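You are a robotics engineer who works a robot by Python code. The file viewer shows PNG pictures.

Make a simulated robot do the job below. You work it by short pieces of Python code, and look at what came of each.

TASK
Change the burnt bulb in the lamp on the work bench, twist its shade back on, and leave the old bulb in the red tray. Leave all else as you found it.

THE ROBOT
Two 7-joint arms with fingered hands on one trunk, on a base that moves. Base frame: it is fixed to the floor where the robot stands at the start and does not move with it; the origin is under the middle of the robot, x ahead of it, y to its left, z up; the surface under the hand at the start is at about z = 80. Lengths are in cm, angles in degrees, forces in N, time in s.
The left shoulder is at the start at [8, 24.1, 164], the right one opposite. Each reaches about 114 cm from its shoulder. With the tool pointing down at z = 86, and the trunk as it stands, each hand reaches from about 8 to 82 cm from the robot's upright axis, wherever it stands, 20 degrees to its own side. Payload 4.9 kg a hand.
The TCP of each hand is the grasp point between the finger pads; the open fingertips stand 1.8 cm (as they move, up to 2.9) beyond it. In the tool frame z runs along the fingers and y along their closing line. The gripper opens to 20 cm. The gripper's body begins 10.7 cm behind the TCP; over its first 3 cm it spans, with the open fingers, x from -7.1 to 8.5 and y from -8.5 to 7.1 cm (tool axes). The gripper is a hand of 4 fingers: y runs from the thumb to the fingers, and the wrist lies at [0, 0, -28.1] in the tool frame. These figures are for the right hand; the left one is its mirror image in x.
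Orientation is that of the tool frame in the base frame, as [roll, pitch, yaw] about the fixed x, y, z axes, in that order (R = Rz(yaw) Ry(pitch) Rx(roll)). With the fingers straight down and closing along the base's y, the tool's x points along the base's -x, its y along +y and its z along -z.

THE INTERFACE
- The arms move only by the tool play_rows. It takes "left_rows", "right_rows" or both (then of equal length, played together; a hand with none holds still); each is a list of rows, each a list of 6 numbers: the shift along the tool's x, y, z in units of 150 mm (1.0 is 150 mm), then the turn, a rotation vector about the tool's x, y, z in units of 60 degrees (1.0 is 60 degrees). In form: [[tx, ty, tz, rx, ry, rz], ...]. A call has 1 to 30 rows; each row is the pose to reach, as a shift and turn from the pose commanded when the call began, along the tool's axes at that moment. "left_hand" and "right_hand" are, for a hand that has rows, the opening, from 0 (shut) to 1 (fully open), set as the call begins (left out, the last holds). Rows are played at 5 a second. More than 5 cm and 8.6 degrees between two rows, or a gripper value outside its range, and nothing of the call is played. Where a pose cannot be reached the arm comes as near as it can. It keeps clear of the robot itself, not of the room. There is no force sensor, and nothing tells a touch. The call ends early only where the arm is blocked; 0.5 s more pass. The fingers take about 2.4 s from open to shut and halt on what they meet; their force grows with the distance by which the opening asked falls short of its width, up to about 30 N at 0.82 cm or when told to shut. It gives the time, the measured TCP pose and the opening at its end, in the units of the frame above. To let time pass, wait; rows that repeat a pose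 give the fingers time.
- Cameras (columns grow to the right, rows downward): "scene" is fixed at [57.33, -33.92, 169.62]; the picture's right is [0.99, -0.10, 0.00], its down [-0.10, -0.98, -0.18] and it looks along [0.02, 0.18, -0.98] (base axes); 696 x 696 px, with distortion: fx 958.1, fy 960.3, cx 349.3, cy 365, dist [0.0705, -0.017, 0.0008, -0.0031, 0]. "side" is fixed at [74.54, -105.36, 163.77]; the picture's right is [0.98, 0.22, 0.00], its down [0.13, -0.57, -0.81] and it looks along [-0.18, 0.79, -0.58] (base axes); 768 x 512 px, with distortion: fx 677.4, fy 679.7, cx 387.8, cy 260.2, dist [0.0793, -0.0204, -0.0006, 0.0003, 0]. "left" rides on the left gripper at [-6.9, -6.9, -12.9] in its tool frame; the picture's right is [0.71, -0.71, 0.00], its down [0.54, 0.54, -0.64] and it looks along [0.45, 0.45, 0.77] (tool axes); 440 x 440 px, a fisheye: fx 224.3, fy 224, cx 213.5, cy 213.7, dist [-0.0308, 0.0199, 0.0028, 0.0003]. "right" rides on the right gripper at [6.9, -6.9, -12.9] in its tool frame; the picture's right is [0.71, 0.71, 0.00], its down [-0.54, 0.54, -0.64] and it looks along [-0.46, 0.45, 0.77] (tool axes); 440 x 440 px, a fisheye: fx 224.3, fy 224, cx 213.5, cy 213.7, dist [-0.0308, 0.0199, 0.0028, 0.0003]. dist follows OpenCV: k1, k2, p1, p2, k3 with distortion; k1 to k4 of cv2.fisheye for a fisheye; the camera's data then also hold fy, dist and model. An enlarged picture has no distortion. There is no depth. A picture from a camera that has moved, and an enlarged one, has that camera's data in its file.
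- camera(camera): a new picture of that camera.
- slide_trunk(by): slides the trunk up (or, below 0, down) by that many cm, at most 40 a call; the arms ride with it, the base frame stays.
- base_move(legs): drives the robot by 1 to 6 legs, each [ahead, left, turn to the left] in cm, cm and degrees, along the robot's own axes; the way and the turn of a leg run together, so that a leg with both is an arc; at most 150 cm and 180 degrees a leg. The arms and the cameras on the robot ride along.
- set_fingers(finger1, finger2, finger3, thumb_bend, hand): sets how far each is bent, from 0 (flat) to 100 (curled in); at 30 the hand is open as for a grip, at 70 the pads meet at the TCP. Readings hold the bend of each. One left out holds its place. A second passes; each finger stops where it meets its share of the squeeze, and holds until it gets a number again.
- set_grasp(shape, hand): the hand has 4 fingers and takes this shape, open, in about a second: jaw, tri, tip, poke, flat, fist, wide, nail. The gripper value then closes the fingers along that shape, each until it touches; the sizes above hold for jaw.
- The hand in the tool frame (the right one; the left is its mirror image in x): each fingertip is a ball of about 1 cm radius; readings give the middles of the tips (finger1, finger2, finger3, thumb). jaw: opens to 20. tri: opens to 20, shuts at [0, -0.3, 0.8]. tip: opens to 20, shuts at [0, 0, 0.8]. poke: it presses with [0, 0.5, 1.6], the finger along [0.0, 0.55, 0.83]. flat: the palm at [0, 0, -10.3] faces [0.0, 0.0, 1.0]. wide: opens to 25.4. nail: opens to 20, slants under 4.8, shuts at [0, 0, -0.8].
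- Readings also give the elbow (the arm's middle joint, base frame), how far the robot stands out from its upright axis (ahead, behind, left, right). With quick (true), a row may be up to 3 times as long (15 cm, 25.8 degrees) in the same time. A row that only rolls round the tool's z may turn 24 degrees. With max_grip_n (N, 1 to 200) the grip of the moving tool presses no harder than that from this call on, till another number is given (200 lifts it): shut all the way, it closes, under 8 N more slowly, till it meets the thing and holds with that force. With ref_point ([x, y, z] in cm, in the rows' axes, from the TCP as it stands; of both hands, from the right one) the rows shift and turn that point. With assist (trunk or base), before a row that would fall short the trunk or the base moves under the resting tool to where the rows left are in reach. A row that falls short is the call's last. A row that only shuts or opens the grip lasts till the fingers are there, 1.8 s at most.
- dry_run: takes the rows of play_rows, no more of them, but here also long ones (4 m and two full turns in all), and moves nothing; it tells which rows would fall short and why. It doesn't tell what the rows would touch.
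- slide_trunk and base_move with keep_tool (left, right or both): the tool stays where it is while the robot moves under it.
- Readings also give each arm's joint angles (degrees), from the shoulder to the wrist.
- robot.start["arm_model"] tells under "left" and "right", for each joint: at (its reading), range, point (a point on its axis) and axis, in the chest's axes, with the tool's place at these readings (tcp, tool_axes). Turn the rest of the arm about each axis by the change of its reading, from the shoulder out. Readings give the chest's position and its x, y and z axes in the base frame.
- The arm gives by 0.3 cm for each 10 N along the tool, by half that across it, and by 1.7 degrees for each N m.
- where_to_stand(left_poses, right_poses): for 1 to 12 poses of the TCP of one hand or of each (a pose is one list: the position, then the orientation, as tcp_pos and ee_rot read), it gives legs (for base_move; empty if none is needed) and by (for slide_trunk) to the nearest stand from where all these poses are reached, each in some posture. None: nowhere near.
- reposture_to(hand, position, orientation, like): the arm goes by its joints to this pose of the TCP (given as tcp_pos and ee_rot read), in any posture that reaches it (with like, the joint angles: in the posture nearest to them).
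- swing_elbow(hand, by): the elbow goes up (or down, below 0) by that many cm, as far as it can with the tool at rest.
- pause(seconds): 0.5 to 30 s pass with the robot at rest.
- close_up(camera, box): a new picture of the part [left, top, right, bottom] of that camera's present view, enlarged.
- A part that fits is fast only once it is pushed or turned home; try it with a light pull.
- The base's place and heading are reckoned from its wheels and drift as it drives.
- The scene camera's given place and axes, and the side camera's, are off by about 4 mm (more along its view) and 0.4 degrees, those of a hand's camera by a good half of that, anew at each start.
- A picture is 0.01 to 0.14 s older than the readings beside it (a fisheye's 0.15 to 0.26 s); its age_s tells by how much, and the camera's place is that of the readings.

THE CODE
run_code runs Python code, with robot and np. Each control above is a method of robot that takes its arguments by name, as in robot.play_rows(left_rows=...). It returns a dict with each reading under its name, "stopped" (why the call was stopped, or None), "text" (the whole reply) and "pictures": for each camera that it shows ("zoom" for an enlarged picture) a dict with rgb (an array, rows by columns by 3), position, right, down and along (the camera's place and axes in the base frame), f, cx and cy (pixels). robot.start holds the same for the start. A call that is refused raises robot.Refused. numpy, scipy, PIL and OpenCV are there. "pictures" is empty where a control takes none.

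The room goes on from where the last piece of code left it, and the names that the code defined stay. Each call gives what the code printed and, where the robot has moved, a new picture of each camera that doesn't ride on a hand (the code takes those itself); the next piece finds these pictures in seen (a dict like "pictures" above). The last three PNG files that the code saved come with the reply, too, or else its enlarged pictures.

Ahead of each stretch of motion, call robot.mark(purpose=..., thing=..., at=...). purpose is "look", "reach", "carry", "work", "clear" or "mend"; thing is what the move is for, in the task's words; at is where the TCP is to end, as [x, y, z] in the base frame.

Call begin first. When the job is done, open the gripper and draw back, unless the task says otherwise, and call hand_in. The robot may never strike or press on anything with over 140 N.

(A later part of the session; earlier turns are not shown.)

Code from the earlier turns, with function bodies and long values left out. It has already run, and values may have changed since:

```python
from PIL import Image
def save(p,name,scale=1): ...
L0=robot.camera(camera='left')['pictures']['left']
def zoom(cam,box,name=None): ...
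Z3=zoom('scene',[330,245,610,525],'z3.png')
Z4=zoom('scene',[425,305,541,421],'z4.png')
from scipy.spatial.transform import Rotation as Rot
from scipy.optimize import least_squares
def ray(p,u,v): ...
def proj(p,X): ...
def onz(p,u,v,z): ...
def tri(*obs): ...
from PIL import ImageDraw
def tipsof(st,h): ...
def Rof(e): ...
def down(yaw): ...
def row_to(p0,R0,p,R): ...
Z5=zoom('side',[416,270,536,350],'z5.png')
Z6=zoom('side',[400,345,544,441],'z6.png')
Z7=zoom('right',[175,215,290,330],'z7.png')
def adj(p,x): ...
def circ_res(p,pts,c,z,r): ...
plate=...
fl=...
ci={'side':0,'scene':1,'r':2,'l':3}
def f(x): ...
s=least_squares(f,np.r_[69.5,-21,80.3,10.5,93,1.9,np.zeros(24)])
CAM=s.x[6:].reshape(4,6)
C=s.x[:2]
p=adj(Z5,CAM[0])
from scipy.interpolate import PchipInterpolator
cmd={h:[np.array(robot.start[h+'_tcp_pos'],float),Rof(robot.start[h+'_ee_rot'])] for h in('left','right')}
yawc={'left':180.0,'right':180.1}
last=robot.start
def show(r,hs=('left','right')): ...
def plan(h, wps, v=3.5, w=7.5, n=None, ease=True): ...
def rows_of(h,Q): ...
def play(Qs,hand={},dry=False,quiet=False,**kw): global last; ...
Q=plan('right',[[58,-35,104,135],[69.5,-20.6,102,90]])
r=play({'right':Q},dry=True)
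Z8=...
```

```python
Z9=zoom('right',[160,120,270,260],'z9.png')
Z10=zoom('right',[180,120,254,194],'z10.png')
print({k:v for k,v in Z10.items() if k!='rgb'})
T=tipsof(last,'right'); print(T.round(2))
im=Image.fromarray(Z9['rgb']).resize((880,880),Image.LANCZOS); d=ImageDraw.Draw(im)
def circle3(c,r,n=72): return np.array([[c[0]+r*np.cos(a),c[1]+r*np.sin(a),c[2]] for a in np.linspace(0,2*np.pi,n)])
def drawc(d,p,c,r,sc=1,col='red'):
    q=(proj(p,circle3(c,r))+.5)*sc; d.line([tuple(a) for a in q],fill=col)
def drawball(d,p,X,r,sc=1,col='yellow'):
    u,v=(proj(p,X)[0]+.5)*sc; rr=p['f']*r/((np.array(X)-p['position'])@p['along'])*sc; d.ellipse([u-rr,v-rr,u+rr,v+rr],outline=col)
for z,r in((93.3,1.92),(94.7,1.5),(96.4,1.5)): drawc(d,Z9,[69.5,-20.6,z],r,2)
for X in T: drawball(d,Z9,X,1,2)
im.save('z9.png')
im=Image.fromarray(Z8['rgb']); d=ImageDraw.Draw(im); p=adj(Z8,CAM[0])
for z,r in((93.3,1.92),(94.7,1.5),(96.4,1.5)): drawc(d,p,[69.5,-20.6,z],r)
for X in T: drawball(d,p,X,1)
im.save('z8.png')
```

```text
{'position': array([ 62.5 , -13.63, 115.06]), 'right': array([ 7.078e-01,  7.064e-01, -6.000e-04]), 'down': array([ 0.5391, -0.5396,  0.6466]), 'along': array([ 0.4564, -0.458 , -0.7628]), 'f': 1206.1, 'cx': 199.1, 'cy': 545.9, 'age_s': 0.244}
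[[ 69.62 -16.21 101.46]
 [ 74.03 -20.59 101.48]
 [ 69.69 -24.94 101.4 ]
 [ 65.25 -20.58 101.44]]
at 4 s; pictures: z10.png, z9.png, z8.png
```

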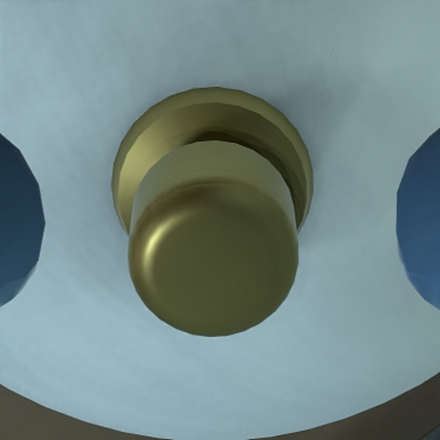

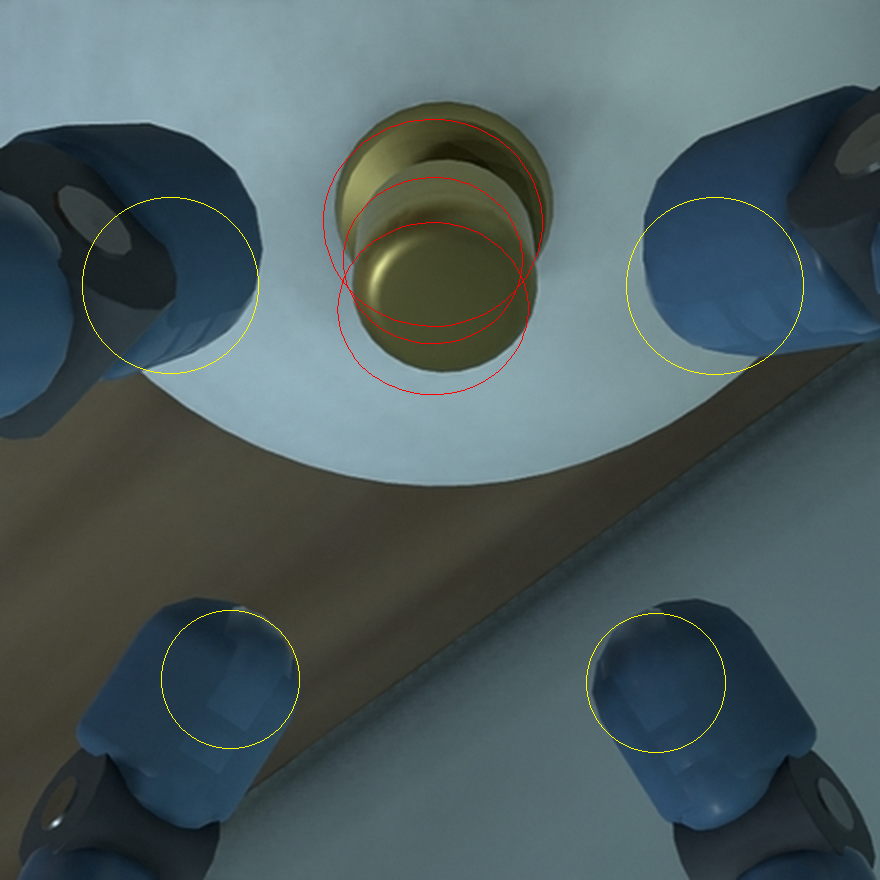

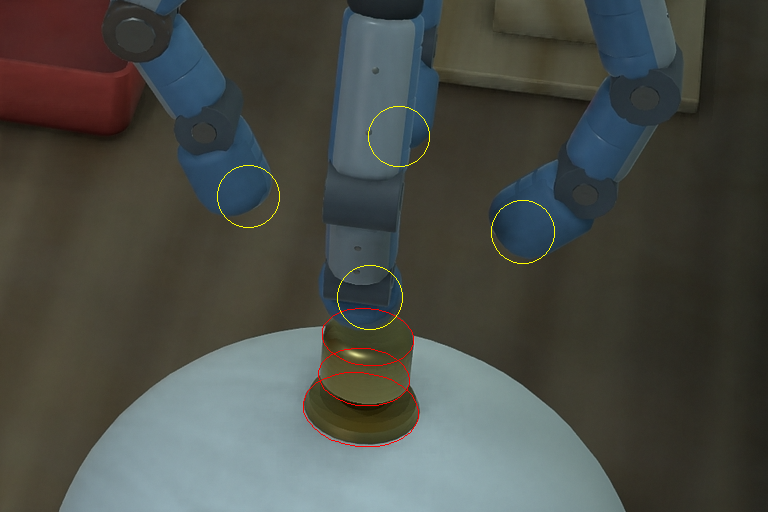

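```python
Q=plan('right',[[69.55,-20.55,96.0,90]],v=2.5); print(Q.round(2))
play({'right':Q},quiet=True)
play({'right':Q[-1:]},hand={'right':0.0})
Z11=zoom('side',[390,250,560,430],'z11.png')
Z12=zoom('scene',[330,245,610,525],'z12.png')
R2=robot.camera(camera='right')['pictures']['right']; save(R2,'r.png',2)
print(tipsof(last,'right').round(2))
```

```text
[[ 69.51 -20.59 101.34  90.  ]
 [ 69.52 -20.58  99.94  90.  ]
 [ 69.53 -20.57  98.06  90.  ]
 [ 69.54 -20.56  96.66  90.  ]
 [ 69.55 -20.55  96.    90.  ]]
t 7.5 stopped None
  right tcp_pos [69.59, -20.51, 96.15]
  right ee_rot [179.8, 0.2, 90.0]
  right width 2.42
  right bend [66.0, 65.0, 66.0, 66.0]
  right fingertips [[2.15, -0.04, 0.64], [-0.02, 2.29, 0.82], [-2.04, -0.02, 0.78], [0.01, -1.97, 0.76]]
  right joint angles [-20.4, 22.0, 24.3, 76.2, -9.2, -95.9, -3.3]
  right elbow [27.51, -18.59, 124.09]
["right joints allow a turn about the tool's z of: [210.0, -180.0]"] [0.66, 0.01, 164.09]
[[ 69.55 -18.36  95.5 ]
 [ 71.88 -20.53  95.34]
 [ 69.57 -22.55  95.38]
 [ 67.62 -20.5   95.38]]
at 7 s; pictures: scene, side, z11.png, z12.png, r.png
```

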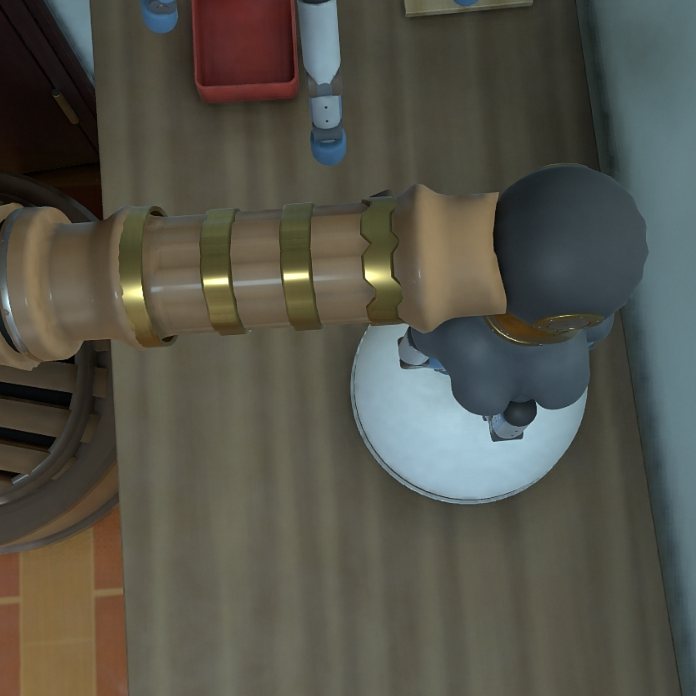

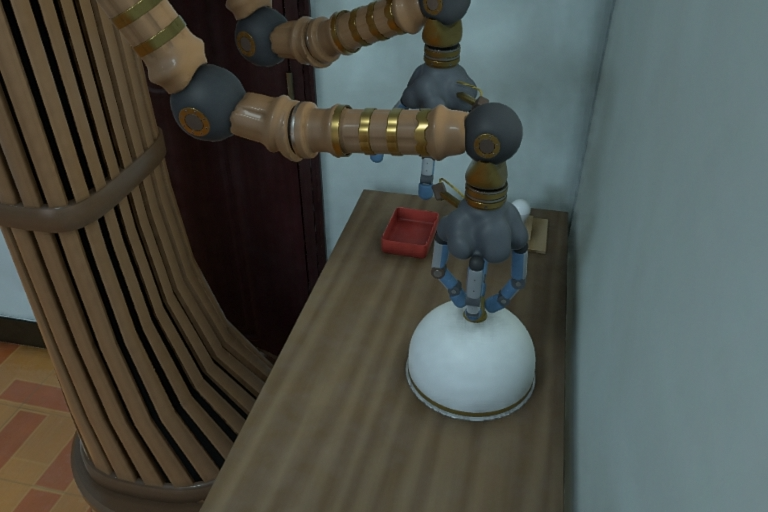

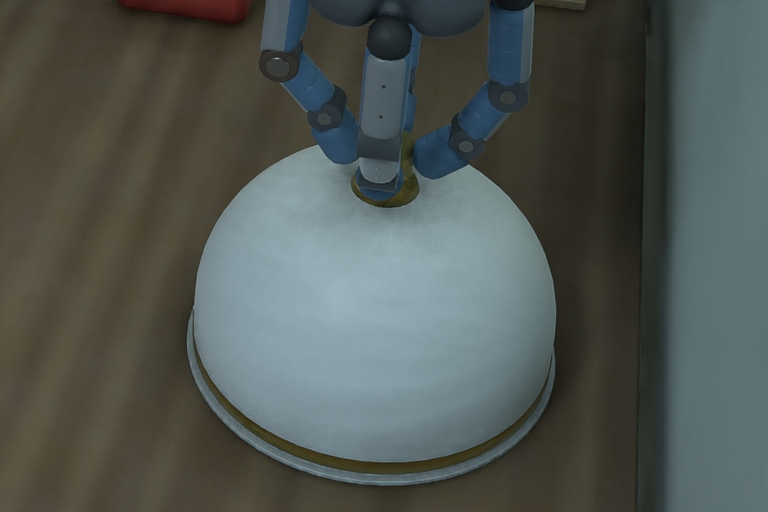

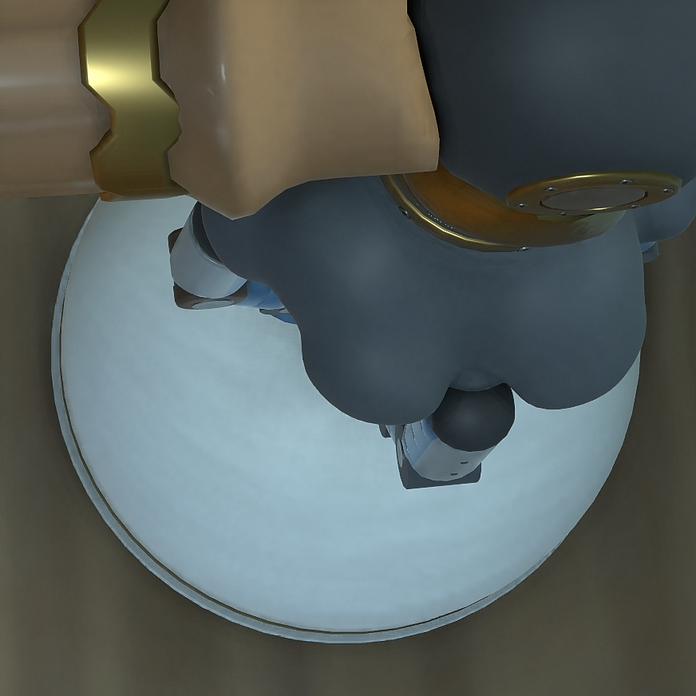

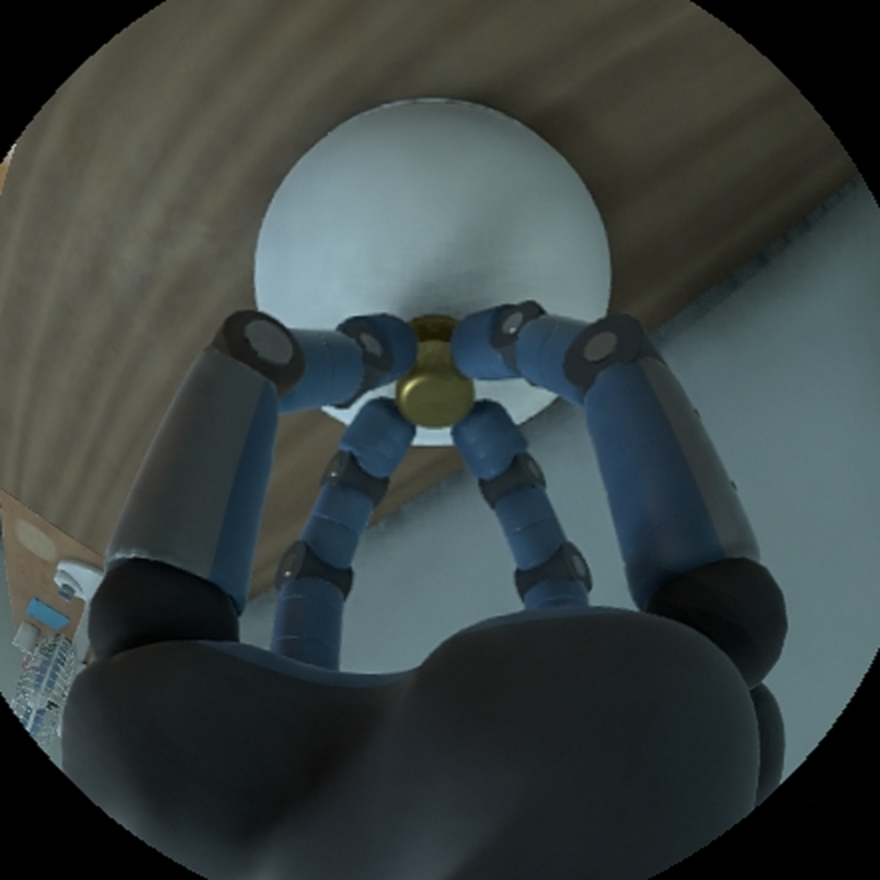

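```python
from scipy.ndimage import gaussian_filter, map_coordinates
AX=np.array([69.7,-20.5])
def unwrap(p,az,el,c=AX,dz=0):
    A,E=np.meshgrid(np.radians(az),np.radians(el))
    X=np.stack([c[0]+10.55*np.cos(E)*np.cos(A),c[1]+10.55*np.cos(E)*np.sin(A),83+dz+10.5*np.sin(E)],-1)
    q=proj(p,X.reshape(-1,3)); g=p['rgb'].astype(float).mean(2); g=gaussian_filter(g,1)
    U=map_coordinates(g,[q[:,1],q[:,0]],order=1).reshape(A.shape)
    return U/gaussian_filter(U,10)-1
AZ=np.arange(-150,-24,.25); EL=np.arange(55,4,-.25)
def domepic(): return zoom('side',[400,310,544,425])
def dome_rot(p0,p1,lo=-70,hi=70,dz=0):
    U0=unwrap(adj(p0,CAM[0]),AZ,EL)[15:-15,15:-15]; U1=unwrap(adj(p1,CAM[0]),AZ,EL,dz=dz)[15:-15,15:-15]; out=[]
    for s in range(int(lo*4),int(hi*4)):
        a,b=(U0[:,:U0.shape[1]-s],U1[:,s:]) if s>=0 else (U0[:,-s:],U1[:,:s])
        out.append((np.corrcoef(a.ravel(),b.ravel())[0,1],s/4))
    return max(out),U0,U1
DP0=domepic(); K0=zoom('right',[180,145,254,219],'k0.png')
def turn_about(h,axis,yaw1,step=4,dz=0,n=None):
    p0=cmd[h][0]; y0=yawc[h]
    if n is None: n=int(np.ceil(abs(yaw1-y0)/step))
    out=[]
    for k in range(1,n+1):
        a=(yaw1-y0)*k/n; off=Rot.from_euler('z',a,degrees=True).apply(np.r_[p0[:2]-axis,0])
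        out.append([axis[0]+off[0],axis[1]+off[1],p0[2]+dz*k/n,y0+a])
    return np.array(out)
AXR=np.array([69.68,-20.51])
robot.mark(purpose='work',thing='shade',at=[69.6,-20.6,96.0])
play({'right':turn_about('right',AXR,114,step=4)})
DP1=domepic(); res,U0,U1=dome_rot(DP0,DP1); print(res)
Image.fromarray(np.clip(128+np.vstack([U0,U1])*5000,0,255).astype('uint8')).resize((948,696)).save('u.png')
K1=zoom('right',[180,145,254,219],'k1.png')
```

```text
t 9.9 stopped None
  right tcp_pos [69.54, -20.54, 96.21]
  right ee_rot [180.0, 0.2, 113.5]
  right width 2.43
  right bend [66.0, 65.0, 66.0, 65.0]
  right fingertips [[2.22, -0.27, 0.78], [0.27, 2.28, 0.84], [-2.01, 0.23, 0.73], [-0.01, -1.94, 0.68]]
  right joint angles [-17.4, 21.5, 19.8, 76.4, -7.4, -96.3, -25.6]
  right elbow [27.39, -19.44, 123.86]
["right joints allow a turn about the tool's z of: [230.0, -150.0]"] [0.74, -0.04, 164.1]
(np.float64(0.36103719372405635), -16.25)
at 10 s; pictures: scene, side, k0.png, u.png, k1.png
```

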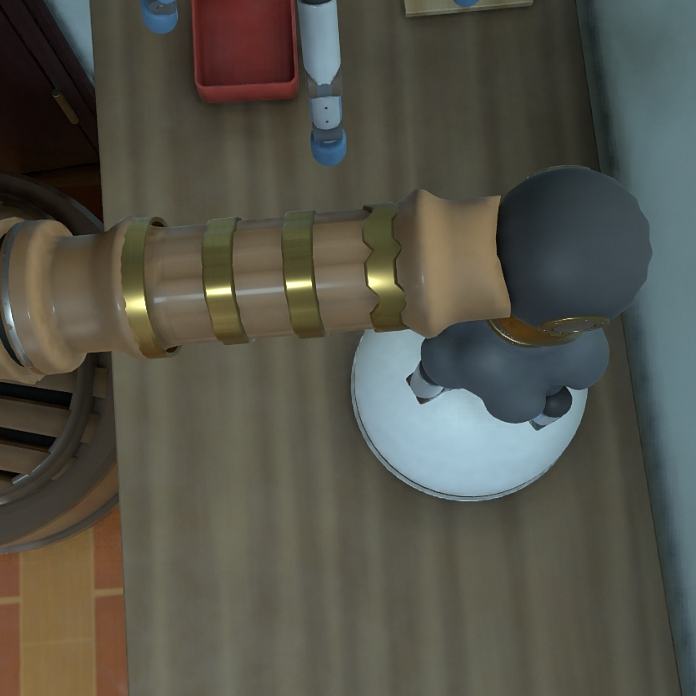

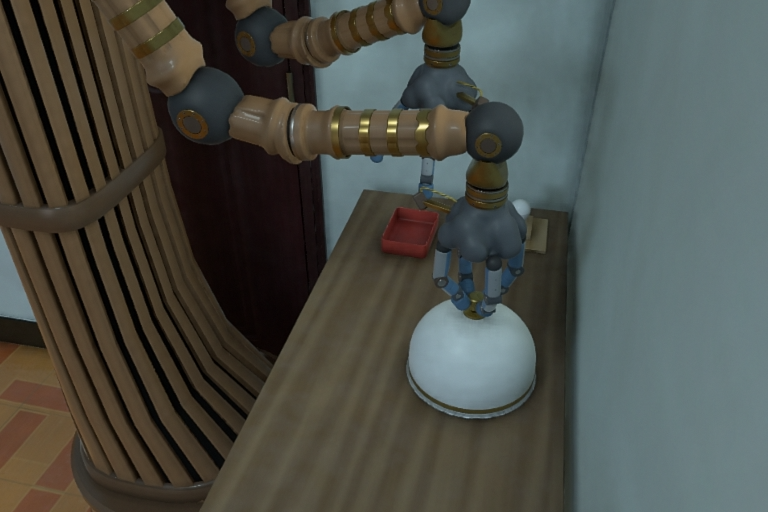

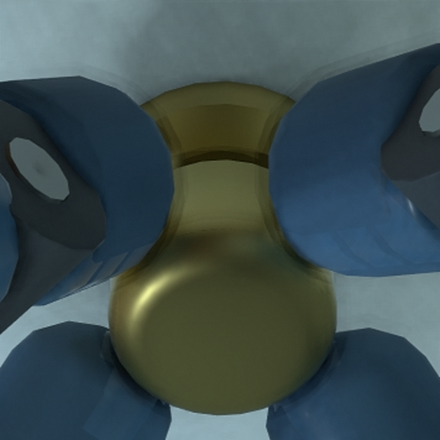

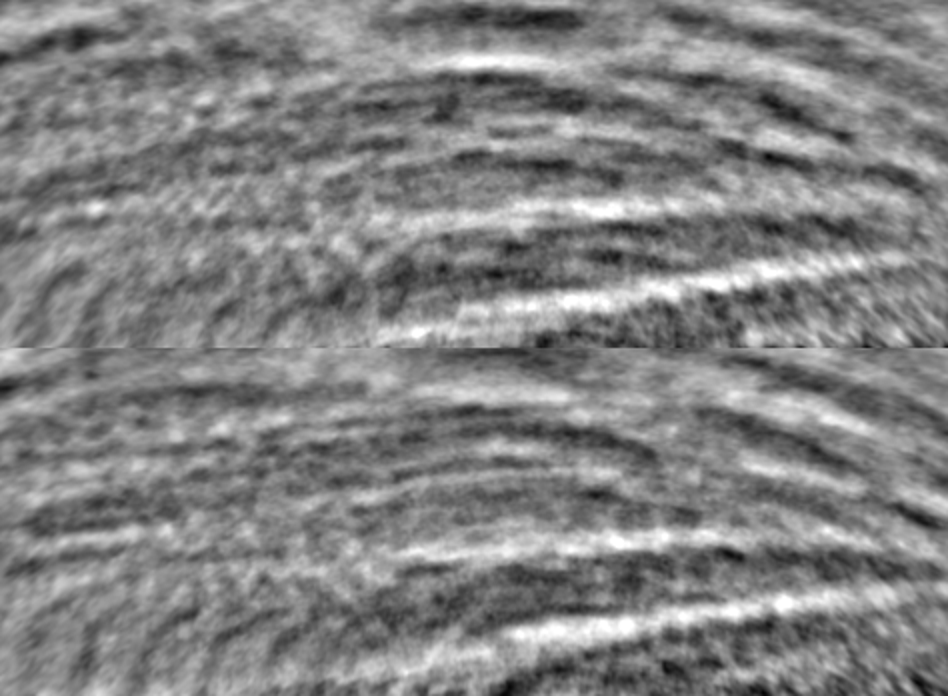

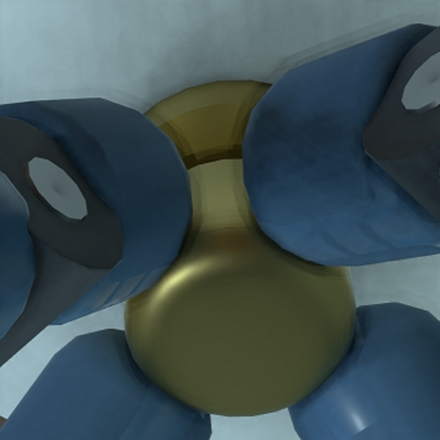

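```python
Z6b=zoom('side',[400,345,544,441],'z6b.png')
Z12b=zoom('scene',[330,245,610,525],'z12b.png')
a=Z6['rgb'].mean(2); b=Z6b['rgb'].mean(2)
a2=Z12['rgb'].mean(2); b2=Z12b['rgb'].mean(2)
M=Image.new('RGB',(768+696,696))
M.paste(Image.fromarray(np.clip(np.stack([a,b,b],-1)*1.5,0,255).astype('uint8')),(0,0))
M.paste(Image.fromarray(np.clip(np.stack([a2,b2,b2],-1)*1.2,0,255).astype('uint8')),(768,0)); M.save('m.png')
```

```text
at 10 s; pictures: z6b.png, z12b.png, m.png
```

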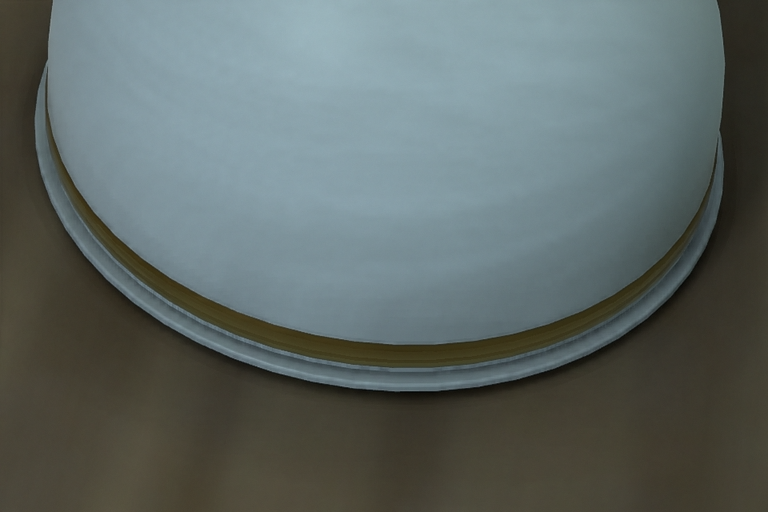

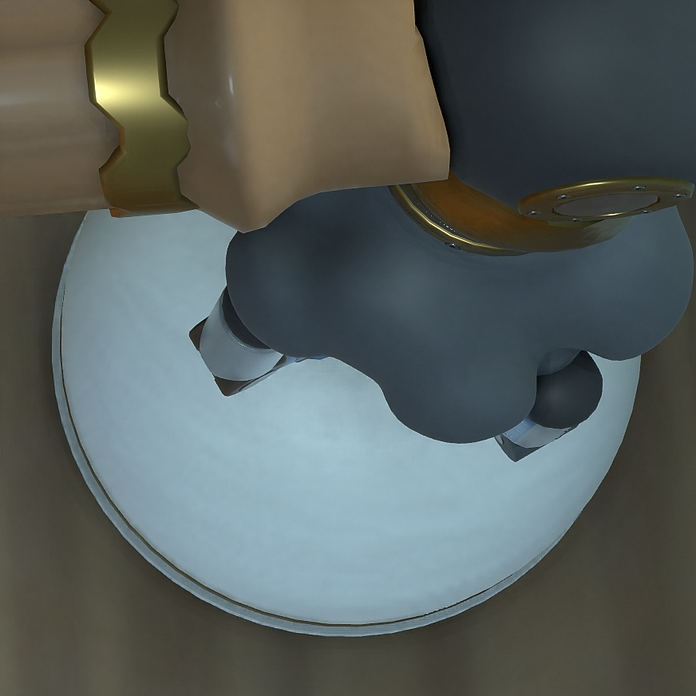

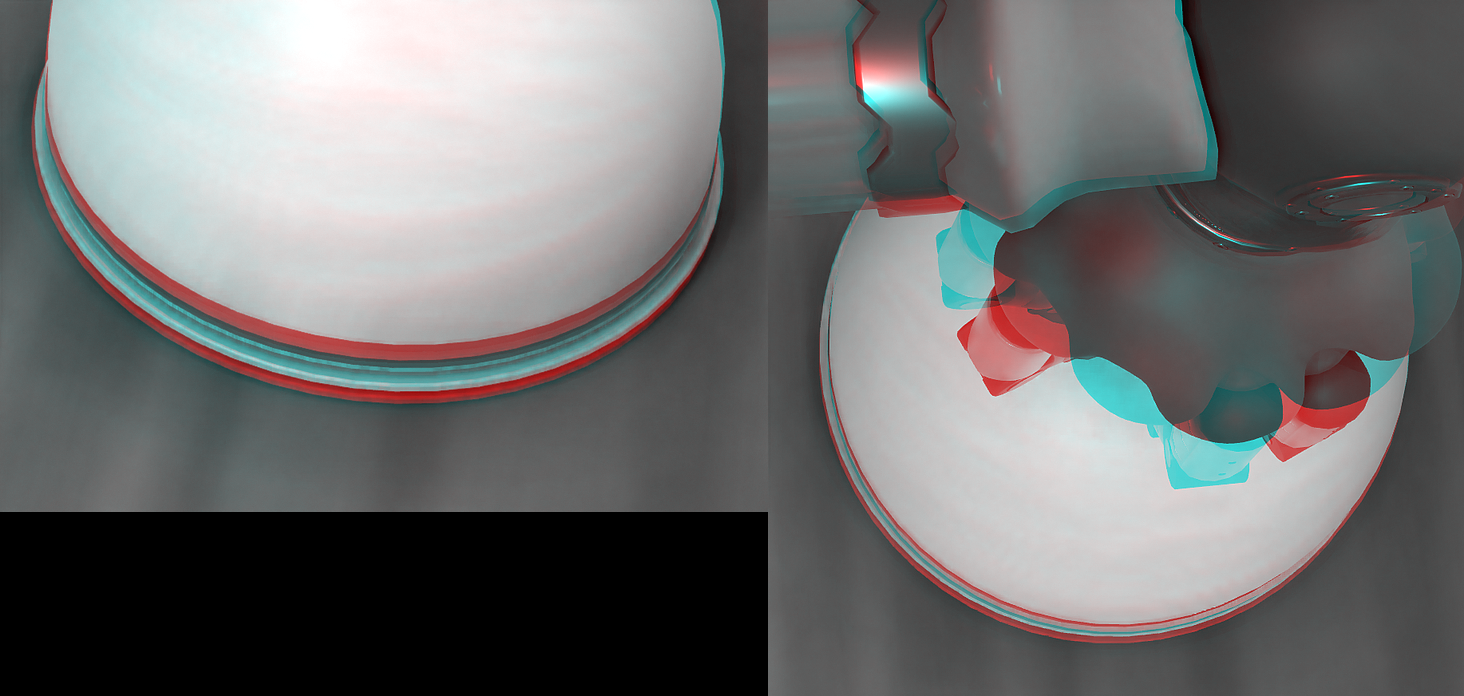

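```python
def edge_pts(p,c,z,r,azs,span=0.9):
    g=gaussian_filter(p['rgb'][...,2].astype(float),0.8); out=[]
    for a in np.radians(azs):
        rr=np.linspace(r+span,r-span,181); X=np.stack([c[0]+rr*np.cos(a),c[1]+rr*np.sin(a),np.full_like(rr,z)],1)
        q=proj(p,X)
        if q.min()<1 or q[:,0].max()>g.shape[1]-2 or q[:,1].max()>g.shape[0]-2: continue
        v=map_coordinates(g,[q[:,1],q[:,0]],order=1); lo=v[:30].mean(); k=np.argmax(v>lo+12)
        if k>0: out.append(q[k])
    return np.array(out)
def fit_ring(obs,r=None,x0=(69.5,-20.6,80.9)):
    def f(x):
        n=np.array([x[3],x[4],1.]); n/=np.linalg.norm(n); res=[]
        for p,pts in obs:
            for u,v in pts:
                o,d=ray(p,u,v); X=o+d*((x[:3]-o)@n)/(d@n); res.append(np.linalg.norm(X-x[:3])-(r or x[5]))
        return np.r_[res,x[3]*.1,x[4]*.1]
    s=least_squares(f,np.r_[x0,0,0,10.9],loss='soft_l1',f_scale=.03); return s.x.round(3),np.std(s.fun).round(3)
def ringobs(ps,pc):
    ps=adj(ps,CAM[0]); pc=adj(pc,CAM[1])
    return [(ps,edge_pts(ps,[69.5,-20.5],80.9,10.9,np.arange(-170,-10,4))),(pc,edge_pts(pc,[69.5,-20.5],80.9,10.9,np.arange(-185,-60,4)))]
print('start',fit_ring(ringobs(Z6,Z3),10.94)); print('grip',fit_ring(ringobs(DP0,Z12),10.94)); print('turned',fit_ring(ringobs(Z6b,Z12b),10.94))
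def enh(p,lo=20,hi=140): return Image.fromarray(np.clip((p['rgb'].astype(float)-lo)*255/(hi-lo),0,255).astype('uint8'))
M=Image.new('RGB',(1536,1024))
for i,p in enumerate([DP0,DP1]):
    M.paste(enh(p).crop((60,330,720,500)).resize((1536,396),Image.LANCZOS),(0,400*i))
M.crop((0,0,1536,800)).save('m.png')
Z13=zoom('side',[410,360,530,440]); enh(Z13).save('z13.png')
Z14=zoom('scene',[340,400,456,516]); enh(Z14,20,180).save('z14.png')
```

```text
start (array([ 6.9560e+01, -2.0457e+01,  8.1053e+01, -8.0000e-03, -1.6000e-02,
        1.0900e+01]), np.float64(0.017))
grip (array([ 6.9554e+01, -2.0458e+01,  8.1021e+01, -9.0000e-03, -1.3000e-02,
        1.0900e+01]), np.float64(0.019))
turned (array([ 6.9612e+01, -2.0217e+01,  8.1145e+01, -1.6000e-02,  0.0000e+00,
        1.0900e+01]), np.float64(0.015))
at 10 s; pictures: m.png, z13.png, z14.png
```

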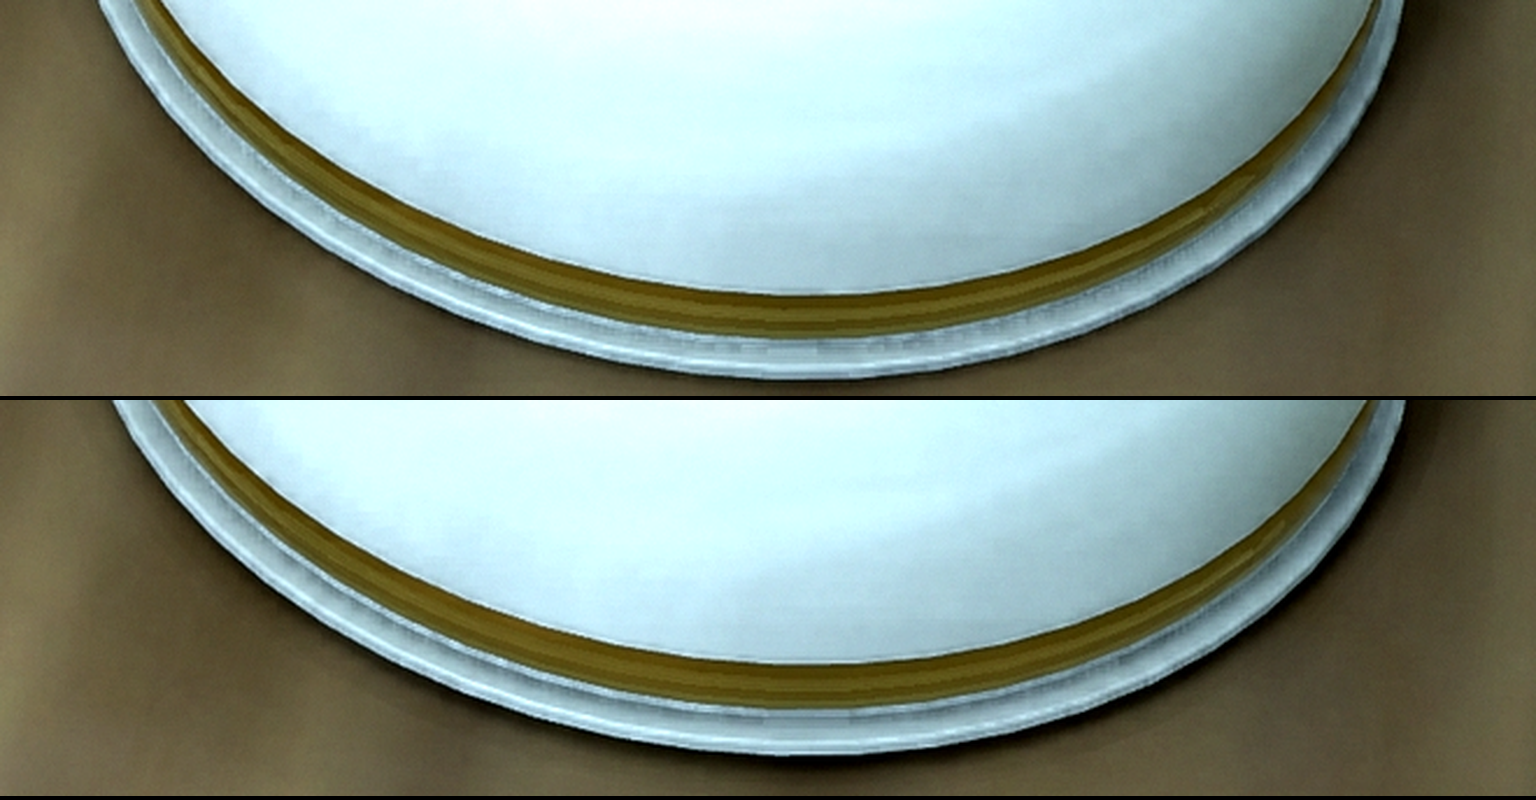

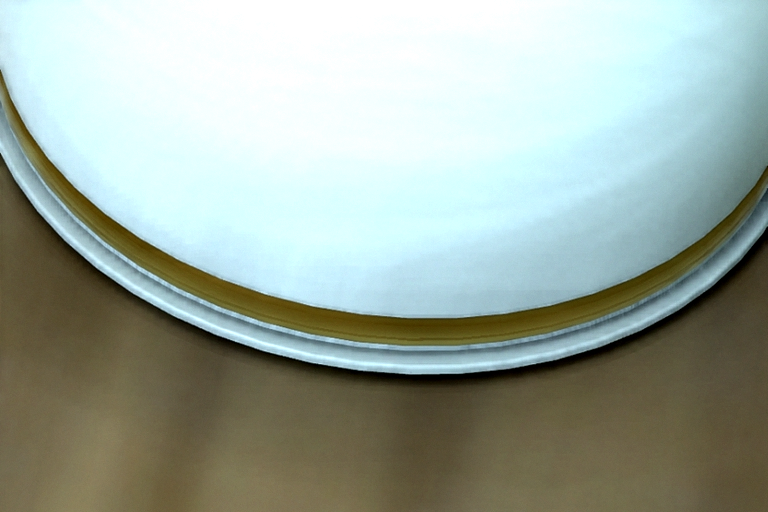

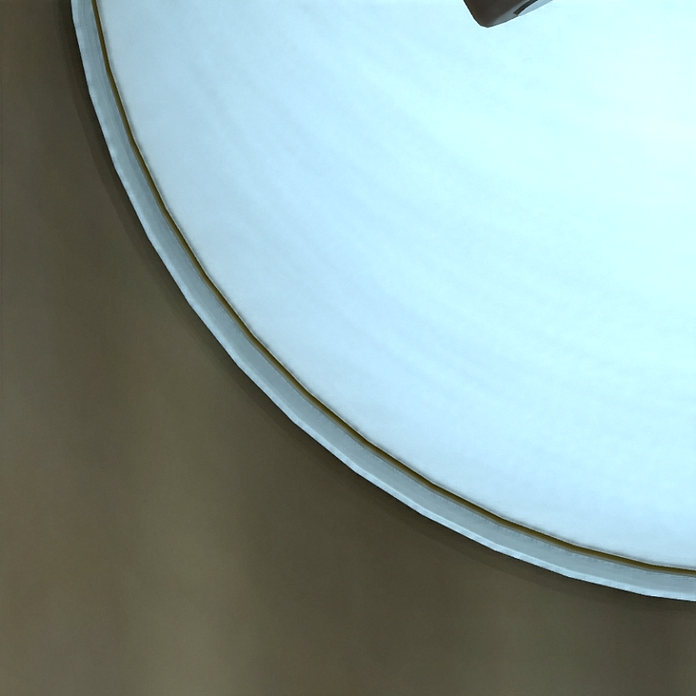

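```python
import matplotlib
matplotlib.use('Agg')
import matplotlib.pyplot as plt
def radial(p,c,z,azs,r0,r1,sign,ch=2):
    g=gaussian_filter(p['rgb'][...,ch].astype(float),0.7); out=[]
    rr=np.linspace(r0,r1,161)
    for a in np.radians(azs):
        X=np.stack([c[0]+rr*np.cos(a),c[1]+rr*np.sin(a),np.full_like(rr,z)],1); q=proj(p,X)
        if q.min()<2 or q[:,0].max()>g.shape[1]-3 or q[:,1].max()>g.shape[0]-3: out.append(np.nan); continue
        v=map_coordinates(g,[q[:,1],q[:,0]],order=1); dv=np.gradient(gaussian_filter(v,2))*sign
        k=np.argmax(dv); w=np.clip(dv-0.4*dv[k],0,None); w[np.abs(np.arange(161)-k)>14]=0
        out.append((w*rr).sum()/w.sum())
    return np.array(out)
def harm(azs,r,Ns=range(20,130)):
    m=np.isfinite(r); a=azs[m]; y=r[m]-np.polyval(np.polyfit(a,r[m],5),a); y=np.clip(y,-.04,.04)
    A=[(abs(np.mean(y*np.exp(-1j*N*np.radians(a))))*2,N,np.degrees(np.angle(np.mean(y*np.exp(1j*N*np.radians(a)))))/N) for N in Ns]
    return a,y,A
fig,ax=plt.subplots(6,1,figsize=(14,12))
for i,(nm,p,cam,c,z,azs) in enumerate([('sc start',Z3,1,[69.56,-20.46],81.05,np.arange(-190,-70,.25)),('sc grip',Z12,1,[69.56,-20.46],81.05,np.arange(-190,-70,.25)),('sc turned',Z12b,1,[69.61,-20.2],81.2,np.arange(-190,-70,.25)),
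    ('side start',Z6,0,[69.56,-20.46],81.1,np.arange(-160,-20,.25)),('side grip',DP0,0,[69.56,-20.46],81.1,np.arange(-160,-20,.25)),('side turned',Z6b,0,[69.61,-20.2],81.3,np.arange(-160,-20,.25))]):
    r=radial(adj(p,CAM[cam]),c,z,azs,11.3,10.7,1); a,y,A=harm(azs,r); ax[i].plot(a,y); ax[i].set_title(nm); ax[i].set_xlim(-190,-20)
    print(nm,np.round(sorted(A)[::-1][:3],3).tolist())
plt.tight_layout(); plt.savefig('p.png',dpi=80); plt.close()
```

```text
Traceback (most recent call last):
  File "code14", line 2, in <module>
    import matplotlib
ModuleNotFoundError: No module named 'matplotlib'
at 10 s; pictures: none, as the robot has not moved
```

```python
def radial(p,c,z,azs,r0,r1,sign,ch=2):
    g=gaussian_filter(p['rgb'][...,ch].astype(float),0.7); out=[]
    rr=np.linspace(r0,r1,161)
    for a in np.radians(azs):
        X=np.stack([c[0]+rr*np.cos(a),c[1]+rr*np.sin(a),np.full_like(rr,z)],1); q=proj(p,X)
        if q.min()<2 or q[:,0].max()>g.shape[1]-3 or q[:,1].max()>g.shape[0]-3: out.append(np.nan); continue
        v=map_coordinates(g,[q[:,1],q[:,0]],order=1); dv=np.gradient(gaussian_filter(v,2))*sign
        k=np.argmax(dv); w=np.clip(dv-0.4*dv[k],0,None); w[np.abs(np.arange(161)-k)>14]=0
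        out.append((w*rr).sum()/max(w.sum(),1e-9))
    return np.array(out)
def harm(azs,r,Ns=range(20,130)):
    m=np.isfinite(r); a=azs[m]; y=r[m]-np.polyval(np.polyfit(a-a.mean(),r[m],5),a-a.mean()); y=np.clip(y,-.04,.04)
    A=[(abs(np.mean(y*np.exp(-1j*N*np.radians(a))))*2,N,np.degrees(np.angle(np.mean(y*np.exp(1j*N*np.radians(a)))))/N) for N in Ns]
    return a,y,A
im=Image.new('RGB',(1400,900),'white'); d=ImageDraw.Draw(im)
for g in range(-190,-19,10): d.line([((g+190)*8,0),((g+190)*8,900)],fill='#ddd'); d.text(((g+190)*8,0),str(g),fill='black')
for i,(nm,p,cam,c,z,azs) in enumerate([('sc start',Z3,1,[69.56,-20.46],81.05,np.arange(-190,-70,.25)),('sc grip',Z12,1,[69.56,-20.46],81.05,np.arange(-190,-70,.25)),('sc turned',Z12b,1,[69.61,-20.2],81.2,np.arange(-190,-70,.25)),
    ('side start',Z6,0,[69.56,-20.46],81.1,np.arange(-160,-20,.25)),('side grip',DP0,0,[69.56,-20.46],81.1,np.arange(-160,-20,.25)),('side turned',Z6b,0,[69.61,-20.2],81.3,np.arange(-160,-20,.25))]):
    r=radial(adj(p,CAM[cam]),c,z,azs,11.3,10.7,1); a,y,A=harm(azs,r)
    d.line([((aa+190)*8,75+150*i-yy*1700) for aa,yy in zip(a,y)],fill='blue'); d.text((5,15+150*i),nm,fill='red')
    print(nm,np.round(sorted(A)[::-1][:3],3).tolist(),[np.round(x,3).tolist() for x in A if x[1] in(40,48,64)])
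im.save('p.png')
```

```text
sc start [[0.006, 56.0, -2.293], [0.006, 57.0, 1.797], [0.004, 55.0, 0.007]] [[0.001, 40.0, -0.517], [0.001, 48.0, 3.73], [0.001, 64.0, -1.256]]
sc grip [[0.006, 56.0, -2.243], [0.006, 57.0, 1.846], [0.004, 55.0, 0.077]] [[0.001, 40.0, -0.274], [0.0, 48.0, 3.311], [0.001, 64.0, -1.017]]
sc turned [[0.006, 56.0, -2.85], [0.006, 57.0, 1.249], [0.004, 55.0, -0.578]] [[0.0, 40.0, -1.69], [0.0, 48.0, 2.468], [0.0, 64.0, -1.622]]
side start [[0.008, 57.0, 2.793], [0.007, 56.0, -2.12], [0.004, 58.0, 1.161]] [[0.002, 40.0, -1.988], [0.002, 48.0, 1.805], [0.001, 64.0, 0.541]]
side grip [[0.008, 57.0, 2.712], [0.007, 56.0, -2.209], [0.005, 58.0, 1.123]] [[0.001, 40.0, -2.973], [0.002, 48.0, 1.496], [0.001, 64.0, -1.122]]
side turned [[0.007, 57.0, 2.076], [0.005, 56.0, -2.77], [0.005, 58.0, 0.465]] [[0.001, 40.0, -3.333], [0.001, 48.0, 0.719], [0.001, 64.0, -1.708]]
at 10 s; pictures: p.png
```

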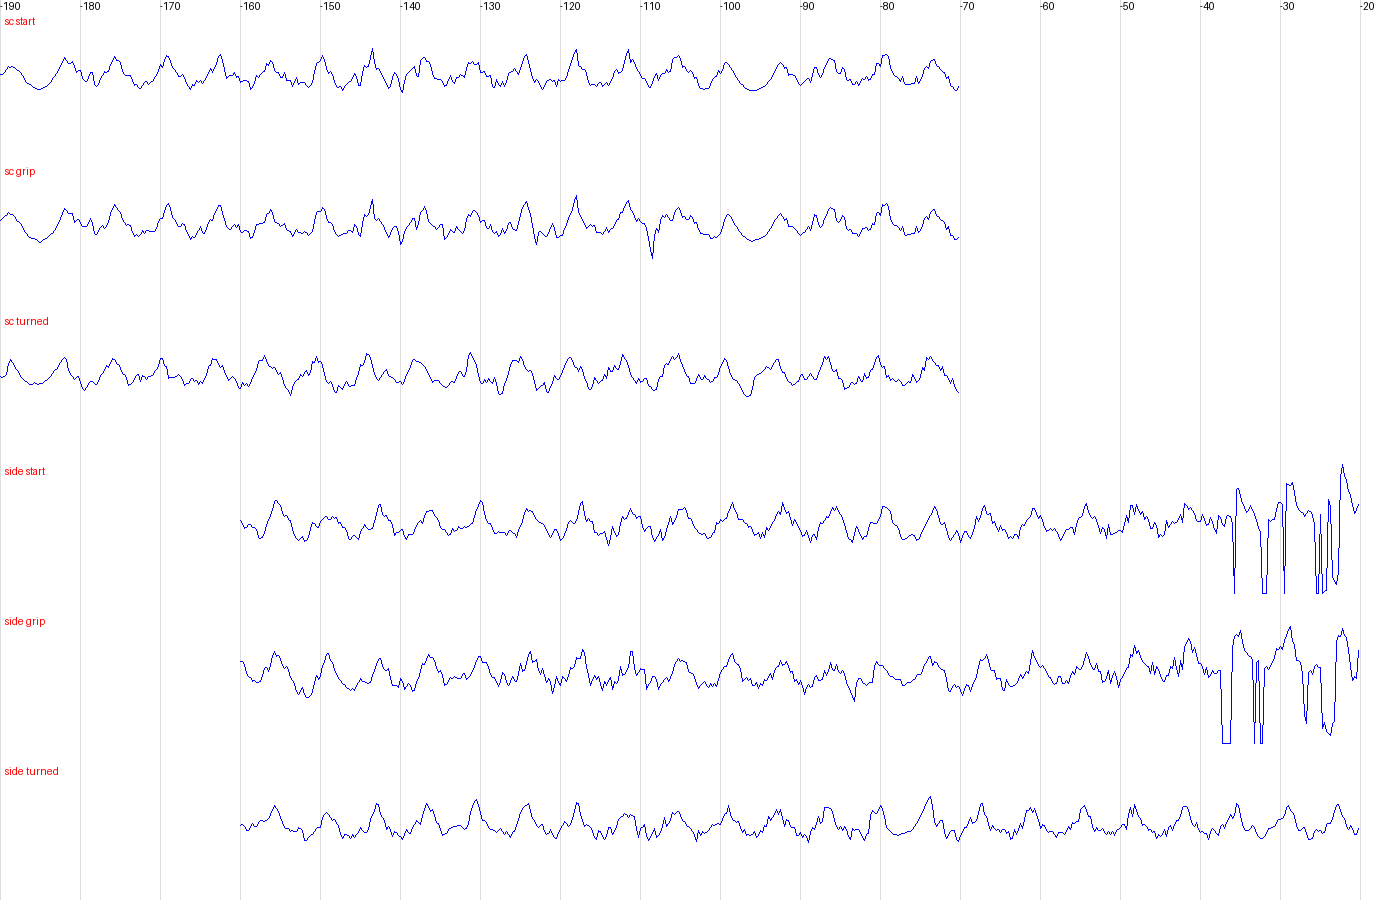

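```python
im=Image.new('RGB',(1400,900),'white'); d=ImageDraw.Draw(im)
for g in range(-190,-19,10): d.line([((g+190)*8,0),((g+190)*8,900)],fill='#ddd'); d.text(((g+190)*8,0),str(g),fill='black')
def ph(p,cam,c,z,azs,r0,r1,sign,ch=2):
    r=radial(adj(p,CAM[cam]),c,z,azs,r0,r1,sign,ch); a,y,A=harm(azs,r); return a,y,A,np.nanmean(r)
i=0
for lab,zz,r0,r1,sg in(('dome edge',82.6,11.2,10.1,1),('band low edge',81.6,11.0,10.0,-1)):
  for nm,p,c,dz in[('start',Z6,[69.56,-20.46],0),('grip',DP0,[69.56,-20.46],0),('turned',Z6b,[69.61,-20.2],0.2)]:
    a,y,A,rm=ph(p,0,c,zz+dz,np.arange(-140,-45,.25),r0,r1,sg)
    d.line([((aa+190)*8,75+150*i-yy*1700) for aa,yy in zip(a,y)],fill='blue'); d.text((5,15+150*i),lab+nm,fill='red'); i+=1
    print(lab,nm,round(rm,3),np.round(sorted(A)[::-1][:3],3).tolist(),[np.round(x,3).tolist() for x in A if x[1] in(56,)])
im.save('p.png')
R3=robot.camera(camera='right')['pictures']['right']; L1=robot.camera(camera='left')['pictures']['left']
Z15=zoom('left',[215,0,355,60]); enh(Z15,0,110).resize((1000,1000),Image.LANCZOS).save('z15.png')
M=Image.new('RGB',(1500,600))
for k,p in enumerate([Z6,Z6b]):
    M.paste(enh(p,0,130).crop((300,330,500,410)).resize((750,300),Image.BICUBIC),(0,300*k))
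    M.paste(enh(p,0,130).crop((20,110,220,390)).resize((214*1,300),Image.BICUBIC),(760,300*k))
    M.paste(enh(p,0,130).crop((560,110,760,390)).resize((214*1,300),Image.BICUBIC),(1000,300*k))
M.save('m.png')
```

```text
dome edge start 10.767 [[0.007, 57.0, 2.584], [0.007, 58.0, 0.954], [0.005, 56.0, -2.165]] [[0.005, 56.0, -2.165]]
dome edge grip 10.762 [[0.007, 57.0, 2.582], [0.006, 58.0, 0.943], [0.005, 56.0, -2.148]] [[0.005, 56.0, -2.148]]
dome edge turned 10.632 [[0.007, 57.0, 1.332], [0.006, 56.0, 3.013], [0.005, 58.0, -0.309]] [[0.006, 56.0, 3.013]]
band low edge start 10.744 [[0.007, 57.0, 2.608], [0.007, 58.0, 0.94], [0.005, 56.0, -2.094]] [[0.005, 56.0, -2.094]]
band low edge grip 10.735 [[0.006, 57.0, 2.648], [0.006, 58.0, 1.022], [0.006, 56.0, -2.095]] [[0.006, 56.0, -2.095]]
band low edge turned 10.621 [[0.007, 57.0, 1.338], [0.006, 56.0, 3.045], [0.005, 58.0, -0.338]] [[0.006, 56.0, 3.045]]
at 10 s; pictures: p.png, z15.png, m.png
```

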